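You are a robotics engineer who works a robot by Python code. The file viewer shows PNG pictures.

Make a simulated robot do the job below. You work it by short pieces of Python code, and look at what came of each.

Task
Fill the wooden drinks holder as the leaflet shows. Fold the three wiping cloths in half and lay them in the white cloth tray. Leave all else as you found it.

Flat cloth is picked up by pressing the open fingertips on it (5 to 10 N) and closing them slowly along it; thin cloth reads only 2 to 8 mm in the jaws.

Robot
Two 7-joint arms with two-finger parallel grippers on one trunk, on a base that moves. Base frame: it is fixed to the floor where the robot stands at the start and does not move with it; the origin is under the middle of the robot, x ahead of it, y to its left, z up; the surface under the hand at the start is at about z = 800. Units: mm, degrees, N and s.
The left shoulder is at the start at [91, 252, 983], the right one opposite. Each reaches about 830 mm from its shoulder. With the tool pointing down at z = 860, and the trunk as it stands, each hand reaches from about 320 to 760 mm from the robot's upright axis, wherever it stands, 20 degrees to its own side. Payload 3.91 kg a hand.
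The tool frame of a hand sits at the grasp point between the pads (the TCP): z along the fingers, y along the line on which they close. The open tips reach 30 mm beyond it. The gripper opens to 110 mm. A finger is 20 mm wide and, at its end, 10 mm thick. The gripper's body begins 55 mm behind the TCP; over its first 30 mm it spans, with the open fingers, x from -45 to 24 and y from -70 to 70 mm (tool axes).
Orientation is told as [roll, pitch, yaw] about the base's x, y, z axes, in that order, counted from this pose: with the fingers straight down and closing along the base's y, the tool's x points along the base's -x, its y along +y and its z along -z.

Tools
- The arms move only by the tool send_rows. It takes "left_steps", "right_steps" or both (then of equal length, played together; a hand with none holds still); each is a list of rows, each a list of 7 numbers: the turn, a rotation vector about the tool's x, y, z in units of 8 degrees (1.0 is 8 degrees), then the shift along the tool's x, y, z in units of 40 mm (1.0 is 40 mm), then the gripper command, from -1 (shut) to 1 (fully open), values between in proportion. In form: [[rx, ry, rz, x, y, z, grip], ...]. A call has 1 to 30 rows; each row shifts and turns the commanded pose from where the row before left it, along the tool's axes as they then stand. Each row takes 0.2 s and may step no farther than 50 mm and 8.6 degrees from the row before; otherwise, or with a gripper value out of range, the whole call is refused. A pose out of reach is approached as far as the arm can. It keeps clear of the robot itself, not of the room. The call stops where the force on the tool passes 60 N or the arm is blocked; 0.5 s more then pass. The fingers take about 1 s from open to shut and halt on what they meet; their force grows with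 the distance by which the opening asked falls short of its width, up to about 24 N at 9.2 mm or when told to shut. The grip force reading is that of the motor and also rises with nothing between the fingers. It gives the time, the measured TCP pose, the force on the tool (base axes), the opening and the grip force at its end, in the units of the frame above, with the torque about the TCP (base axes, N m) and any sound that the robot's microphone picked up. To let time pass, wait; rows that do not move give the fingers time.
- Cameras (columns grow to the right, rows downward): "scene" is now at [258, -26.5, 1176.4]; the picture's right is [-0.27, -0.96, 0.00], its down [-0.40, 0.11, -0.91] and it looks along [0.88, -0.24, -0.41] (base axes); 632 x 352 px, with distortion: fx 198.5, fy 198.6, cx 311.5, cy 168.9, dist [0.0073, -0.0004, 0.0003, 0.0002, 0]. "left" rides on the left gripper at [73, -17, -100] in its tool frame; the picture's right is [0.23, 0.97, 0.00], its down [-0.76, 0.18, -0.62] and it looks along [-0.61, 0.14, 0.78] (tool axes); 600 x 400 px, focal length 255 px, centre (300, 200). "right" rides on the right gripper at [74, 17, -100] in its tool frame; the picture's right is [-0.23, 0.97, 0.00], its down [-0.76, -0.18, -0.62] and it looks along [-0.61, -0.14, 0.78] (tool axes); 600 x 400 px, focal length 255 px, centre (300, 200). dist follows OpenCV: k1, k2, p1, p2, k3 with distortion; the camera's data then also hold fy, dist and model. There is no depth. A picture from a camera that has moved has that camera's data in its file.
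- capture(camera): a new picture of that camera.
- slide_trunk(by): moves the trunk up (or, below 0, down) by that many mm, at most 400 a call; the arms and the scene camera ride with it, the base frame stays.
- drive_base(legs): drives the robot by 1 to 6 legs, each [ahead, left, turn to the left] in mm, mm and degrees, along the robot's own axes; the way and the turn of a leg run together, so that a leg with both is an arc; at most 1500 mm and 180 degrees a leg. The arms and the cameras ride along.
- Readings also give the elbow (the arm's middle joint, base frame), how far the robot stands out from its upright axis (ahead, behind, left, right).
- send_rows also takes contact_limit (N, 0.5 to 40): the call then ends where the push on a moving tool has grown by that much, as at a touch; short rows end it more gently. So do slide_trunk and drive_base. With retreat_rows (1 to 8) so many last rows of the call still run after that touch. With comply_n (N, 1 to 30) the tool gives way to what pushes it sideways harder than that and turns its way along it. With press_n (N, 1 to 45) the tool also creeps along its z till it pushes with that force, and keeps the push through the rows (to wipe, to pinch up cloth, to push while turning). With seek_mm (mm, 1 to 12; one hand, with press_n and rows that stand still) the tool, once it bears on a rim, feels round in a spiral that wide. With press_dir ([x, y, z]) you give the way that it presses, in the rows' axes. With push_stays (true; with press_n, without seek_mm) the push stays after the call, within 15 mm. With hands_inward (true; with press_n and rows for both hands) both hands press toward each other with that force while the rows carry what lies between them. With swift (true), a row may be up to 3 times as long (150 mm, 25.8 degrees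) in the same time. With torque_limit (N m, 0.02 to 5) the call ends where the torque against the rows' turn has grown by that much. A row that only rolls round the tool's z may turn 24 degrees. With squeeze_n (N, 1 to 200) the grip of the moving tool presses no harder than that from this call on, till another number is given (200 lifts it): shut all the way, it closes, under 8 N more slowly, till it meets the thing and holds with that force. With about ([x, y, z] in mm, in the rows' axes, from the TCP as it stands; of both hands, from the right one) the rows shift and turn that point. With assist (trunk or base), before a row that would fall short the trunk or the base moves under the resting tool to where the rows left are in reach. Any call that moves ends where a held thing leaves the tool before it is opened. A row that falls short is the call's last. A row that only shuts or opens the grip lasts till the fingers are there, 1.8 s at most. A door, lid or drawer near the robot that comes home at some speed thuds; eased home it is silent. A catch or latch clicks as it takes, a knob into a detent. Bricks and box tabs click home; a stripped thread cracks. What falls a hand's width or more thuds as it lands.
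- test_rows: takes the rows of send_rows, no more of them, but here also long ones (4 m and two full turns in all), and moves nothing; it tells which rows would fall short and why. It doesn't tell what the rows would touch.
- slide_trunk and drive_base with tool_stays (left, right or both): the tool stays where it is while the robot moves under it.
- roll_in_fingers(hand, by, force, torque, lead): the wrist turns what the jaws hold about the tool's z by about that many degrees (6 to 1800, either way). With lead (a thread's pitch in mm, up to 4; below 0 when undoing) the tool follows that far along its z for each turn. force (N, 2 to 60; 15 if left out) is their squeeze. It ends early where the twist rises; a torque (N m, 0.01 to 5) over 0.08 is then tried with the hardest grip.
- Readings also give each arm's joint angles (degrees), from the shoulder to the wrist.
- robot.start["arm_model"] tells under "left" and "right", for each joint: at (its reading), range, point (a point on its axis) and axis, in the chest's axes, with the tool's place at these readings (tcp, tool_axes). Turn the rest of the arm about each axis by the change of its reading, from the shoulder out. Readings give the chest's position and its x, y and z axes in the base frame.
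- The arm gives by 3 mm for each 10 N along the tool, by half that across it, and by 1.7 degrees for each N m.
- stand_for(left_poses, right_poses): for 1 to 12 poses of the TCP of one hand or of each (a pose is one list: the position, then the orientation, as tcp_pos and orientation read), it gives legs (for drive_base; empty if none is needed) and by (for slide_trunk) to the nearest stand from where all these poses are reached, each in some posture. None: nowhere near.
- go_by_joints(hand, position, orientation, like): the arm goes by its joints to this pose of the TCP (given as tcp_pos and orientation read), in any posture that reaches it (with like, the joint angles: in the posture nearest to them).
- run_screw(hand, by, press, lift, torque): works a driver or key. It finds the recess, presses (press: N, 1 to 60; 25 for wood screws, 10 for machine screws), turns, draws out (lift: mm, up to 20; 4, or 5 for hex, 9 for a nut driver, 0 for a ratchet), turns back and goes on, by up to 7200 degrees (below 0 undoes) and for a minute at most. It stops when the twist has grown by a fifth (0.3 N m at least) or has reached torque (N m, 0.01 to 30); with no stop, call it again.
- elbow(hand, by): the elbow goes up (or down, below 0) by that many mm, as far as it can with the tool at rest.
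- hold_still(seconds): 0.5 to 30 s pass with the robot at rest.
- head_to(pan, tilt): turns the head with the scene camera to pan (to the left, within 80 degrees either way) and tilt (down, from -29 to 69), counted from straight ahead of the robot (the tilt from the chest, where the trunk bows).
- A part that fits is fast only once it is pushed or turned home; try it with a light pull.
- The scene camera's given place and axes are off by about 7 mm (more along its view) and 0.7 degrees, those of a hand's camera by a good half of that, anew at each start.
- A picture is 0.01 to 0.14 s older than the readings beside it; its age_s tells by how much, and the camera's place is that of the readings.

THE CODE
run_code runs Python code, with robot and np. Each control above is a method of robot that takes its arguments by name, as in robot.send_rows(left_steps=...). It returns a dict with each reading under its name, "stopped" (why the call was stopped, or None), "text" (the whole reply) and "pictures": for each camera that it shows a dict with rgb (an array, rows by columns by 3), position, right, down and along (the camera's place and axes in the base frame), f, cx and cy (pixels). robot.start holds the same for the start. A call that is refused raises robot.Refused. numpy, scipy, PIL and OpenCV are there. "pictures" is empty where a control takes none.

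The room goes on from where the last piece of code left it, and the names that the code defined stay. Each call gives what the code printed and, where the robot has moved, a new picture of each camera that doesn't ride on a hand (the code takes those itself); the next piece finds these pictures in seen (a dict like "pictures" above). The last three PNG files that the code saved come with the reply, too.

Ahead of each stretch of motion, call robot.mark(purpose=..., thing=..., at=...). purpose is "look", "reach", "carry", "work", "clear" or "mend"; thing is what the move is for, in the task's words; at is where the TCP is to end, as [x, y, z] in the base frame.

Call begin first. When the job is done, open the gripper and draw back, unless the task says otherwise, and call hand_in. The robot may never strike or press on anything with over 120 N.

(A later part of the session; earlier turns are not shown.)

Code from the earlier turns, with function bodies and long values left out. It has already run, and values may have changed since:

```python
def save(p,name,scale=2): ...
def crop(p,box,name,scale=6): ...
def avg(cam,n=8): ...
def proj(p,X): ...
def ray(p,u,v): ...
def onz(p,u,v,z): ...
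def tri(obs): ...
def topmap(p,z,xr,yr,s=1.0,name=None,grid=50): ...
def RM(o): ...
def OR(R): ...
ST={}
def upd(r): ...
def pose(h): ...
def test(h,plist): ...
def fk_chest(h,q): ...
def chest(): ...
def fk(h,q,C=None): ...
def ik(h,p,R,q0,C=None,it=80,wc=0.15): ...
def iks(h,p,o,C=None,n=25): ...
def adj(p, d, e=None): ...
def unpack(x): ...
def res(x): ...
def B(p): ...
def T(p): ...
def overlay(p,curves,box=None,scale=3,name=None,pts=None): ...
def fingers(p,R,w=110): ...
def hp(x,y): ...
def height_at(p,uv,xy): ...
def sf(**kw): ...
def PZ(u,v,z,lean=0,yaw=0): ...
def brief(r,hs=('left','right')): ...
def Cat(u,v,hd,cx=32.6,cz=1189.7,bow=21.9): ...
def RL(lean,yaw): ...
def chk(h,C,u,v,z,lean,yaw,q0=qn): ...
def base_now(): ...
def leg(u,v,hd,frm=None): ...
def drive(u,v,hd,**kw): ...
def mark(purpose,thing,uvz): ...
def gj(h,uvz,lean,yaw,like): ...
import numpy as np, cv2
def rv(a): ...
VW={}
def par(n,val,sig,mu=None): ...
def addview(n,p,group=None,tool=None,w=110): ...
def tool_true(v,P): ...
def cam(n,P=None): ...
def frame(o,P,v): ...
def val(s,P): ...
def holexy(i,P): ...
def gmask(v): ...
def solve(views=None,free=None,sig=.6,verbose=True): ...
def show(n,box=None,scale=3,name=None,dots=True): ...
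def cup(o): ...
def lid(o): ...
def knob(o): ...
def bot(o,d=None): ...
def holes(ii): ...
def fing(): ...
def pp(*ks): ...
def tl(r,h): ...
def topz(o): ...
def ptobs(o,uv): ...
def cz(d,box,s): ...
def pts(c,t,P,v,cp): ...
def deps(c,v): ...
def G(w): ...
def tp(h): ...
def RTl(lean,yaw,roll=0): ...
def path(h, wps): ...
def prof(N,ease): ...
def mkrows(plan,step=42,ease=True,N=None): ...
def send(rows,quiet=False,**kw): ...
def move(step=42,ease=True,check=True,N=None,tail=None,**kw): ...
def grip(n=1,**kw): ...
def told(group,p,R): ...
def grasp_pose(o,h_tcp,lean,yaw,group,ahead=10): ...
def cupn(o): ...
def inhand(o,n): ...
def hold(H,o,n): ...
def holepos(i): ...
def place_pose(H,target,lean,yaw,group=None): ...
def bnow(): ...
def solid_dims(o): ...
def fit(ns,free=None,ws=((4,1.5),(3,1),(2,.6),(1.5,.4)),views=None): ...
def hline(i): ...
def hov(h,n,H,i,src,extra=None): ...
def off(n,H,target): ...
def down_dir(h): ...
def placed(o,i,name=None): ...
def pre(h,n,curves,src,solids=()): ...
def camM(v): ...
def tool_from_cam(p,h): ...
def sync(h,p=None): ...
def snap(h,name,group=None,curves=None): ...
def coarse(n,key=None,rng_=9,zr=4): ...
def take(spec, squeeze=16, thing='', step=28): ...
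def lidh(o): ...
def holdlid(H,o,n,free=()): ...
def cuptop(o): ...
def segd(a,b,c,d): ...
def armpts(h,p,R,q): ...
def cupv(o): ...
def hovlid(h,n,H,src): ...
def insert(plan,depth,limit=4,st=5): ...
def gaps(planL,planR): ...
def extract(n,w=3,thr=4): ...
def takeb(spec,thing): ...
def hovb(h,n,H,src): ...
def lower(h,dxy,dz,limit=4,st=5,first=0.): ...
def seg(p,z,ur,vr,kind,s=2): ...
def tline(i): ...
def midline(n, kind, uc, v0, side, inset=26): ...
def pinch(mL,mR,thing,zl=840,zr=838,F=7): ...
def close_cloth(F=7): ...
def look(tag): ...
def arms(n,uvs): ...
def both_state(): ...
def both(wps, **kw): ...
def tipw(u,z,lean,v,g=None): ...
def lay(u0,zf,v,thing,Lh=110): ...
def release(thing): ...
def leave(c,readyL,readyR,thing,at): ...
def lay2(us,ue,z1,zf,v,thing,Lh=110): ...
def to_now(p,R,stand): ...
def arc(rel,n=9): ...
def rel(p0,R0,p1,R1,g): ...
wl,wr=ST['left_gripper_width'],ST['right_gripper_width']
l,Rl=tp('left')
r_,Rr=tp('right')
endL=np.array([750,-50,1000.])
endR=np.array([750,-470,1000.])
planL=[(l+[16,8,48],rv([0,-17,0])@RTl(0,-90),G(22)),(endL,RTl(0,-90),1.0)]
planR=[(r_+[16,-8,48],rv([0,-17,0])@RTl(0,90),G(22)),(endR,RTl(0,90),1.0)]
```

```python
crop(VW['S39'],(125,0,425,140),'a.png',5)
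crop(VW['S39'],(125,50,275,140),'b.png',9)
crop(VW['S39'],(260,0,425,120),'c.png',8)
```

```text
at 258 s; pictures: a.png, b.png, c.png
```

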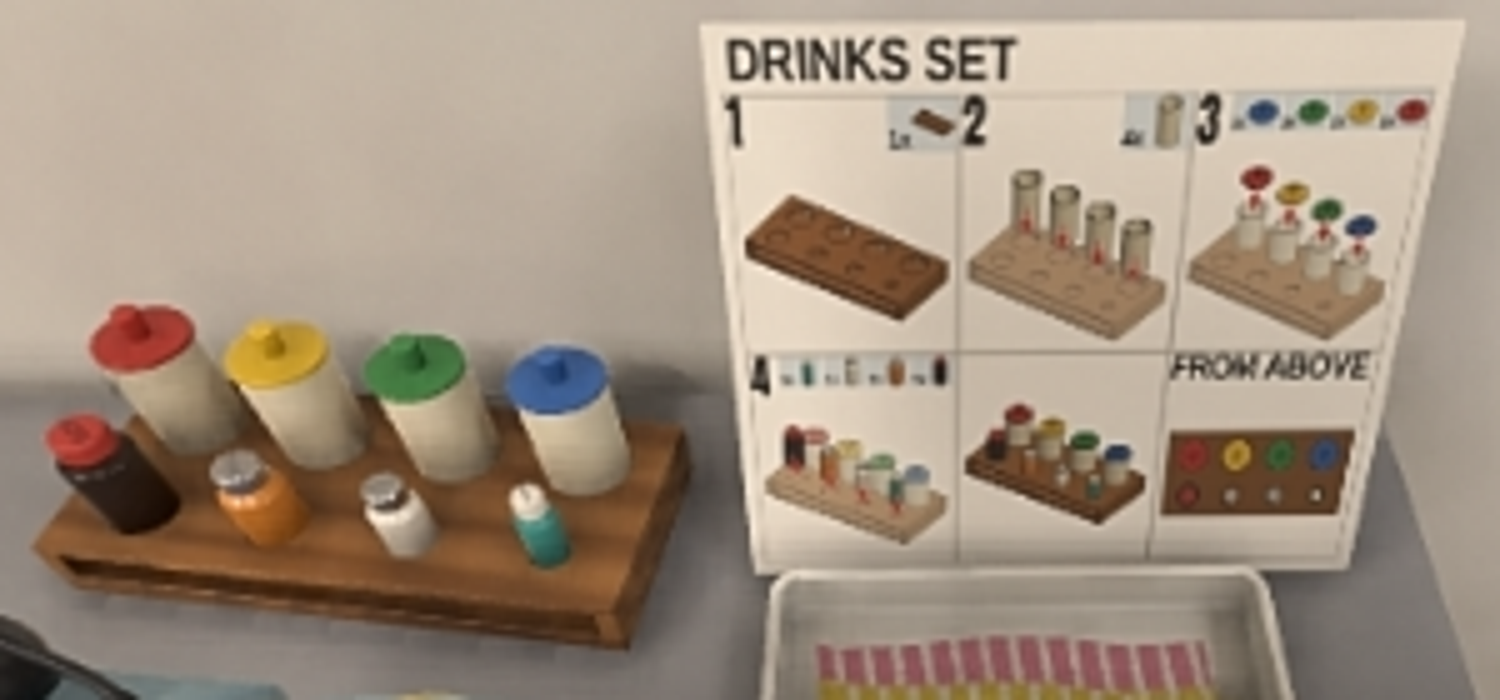

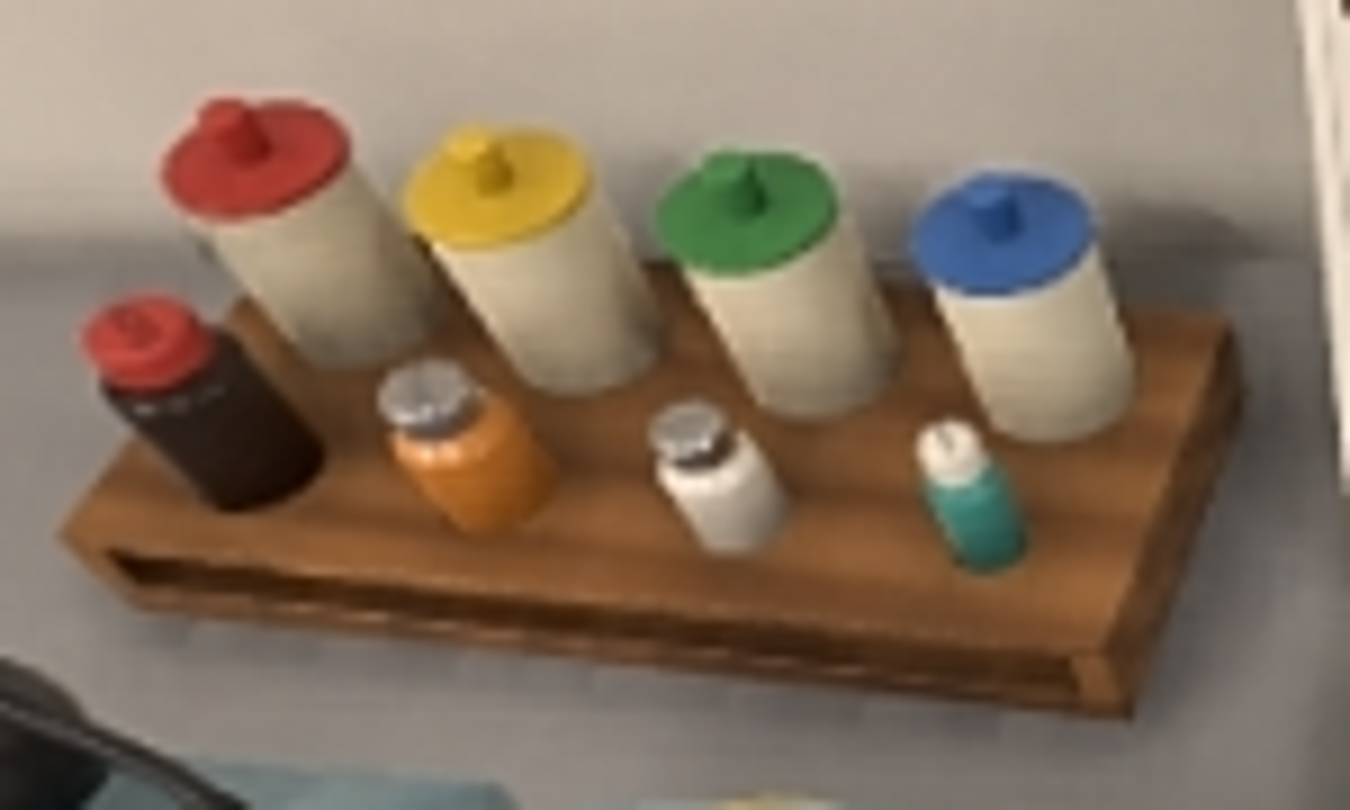

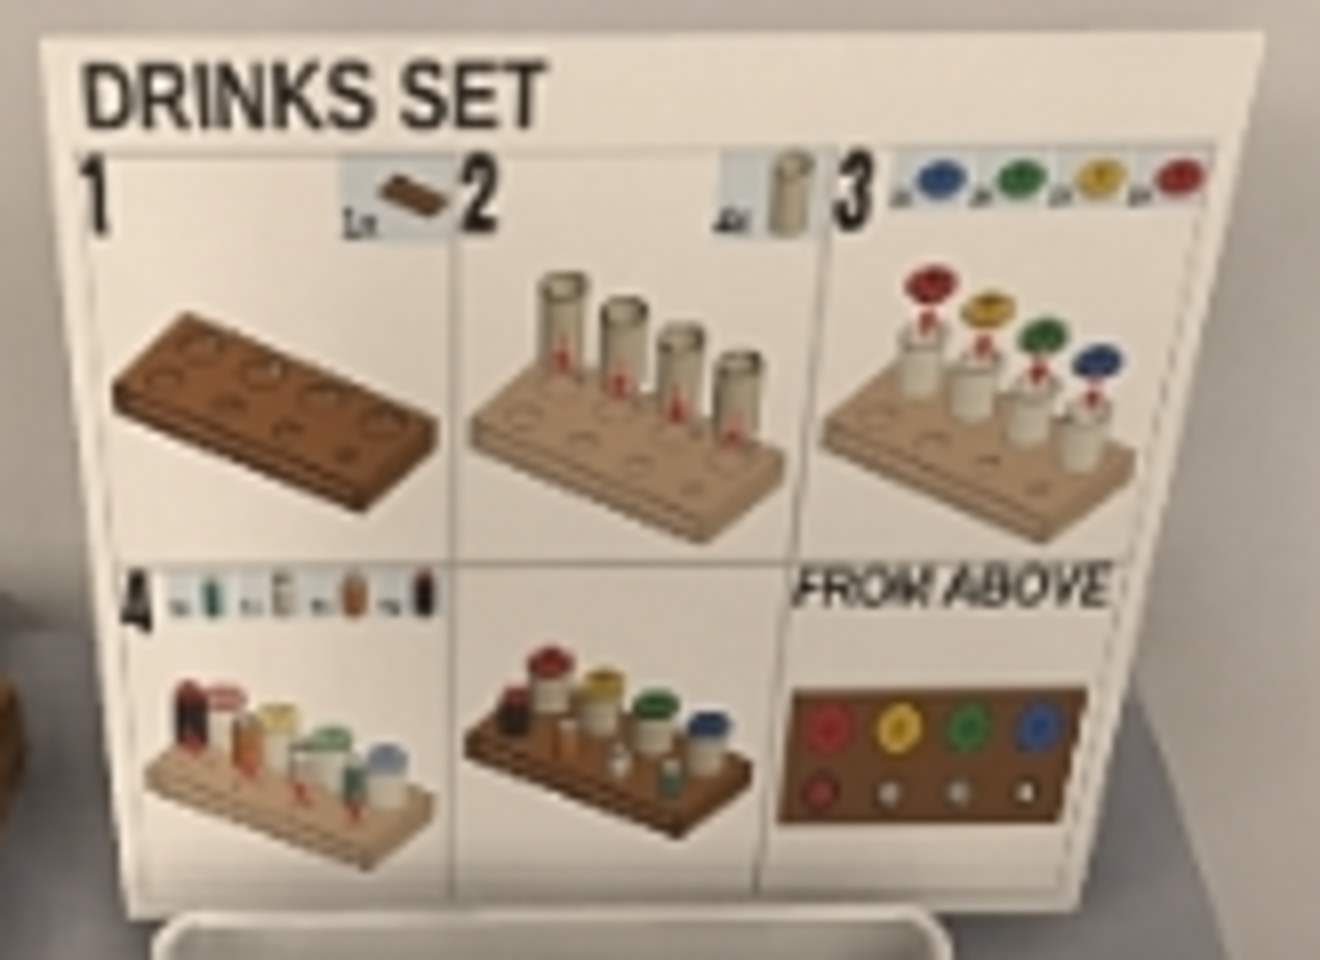

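Request:
hand_in()

```text
Handed in.
```

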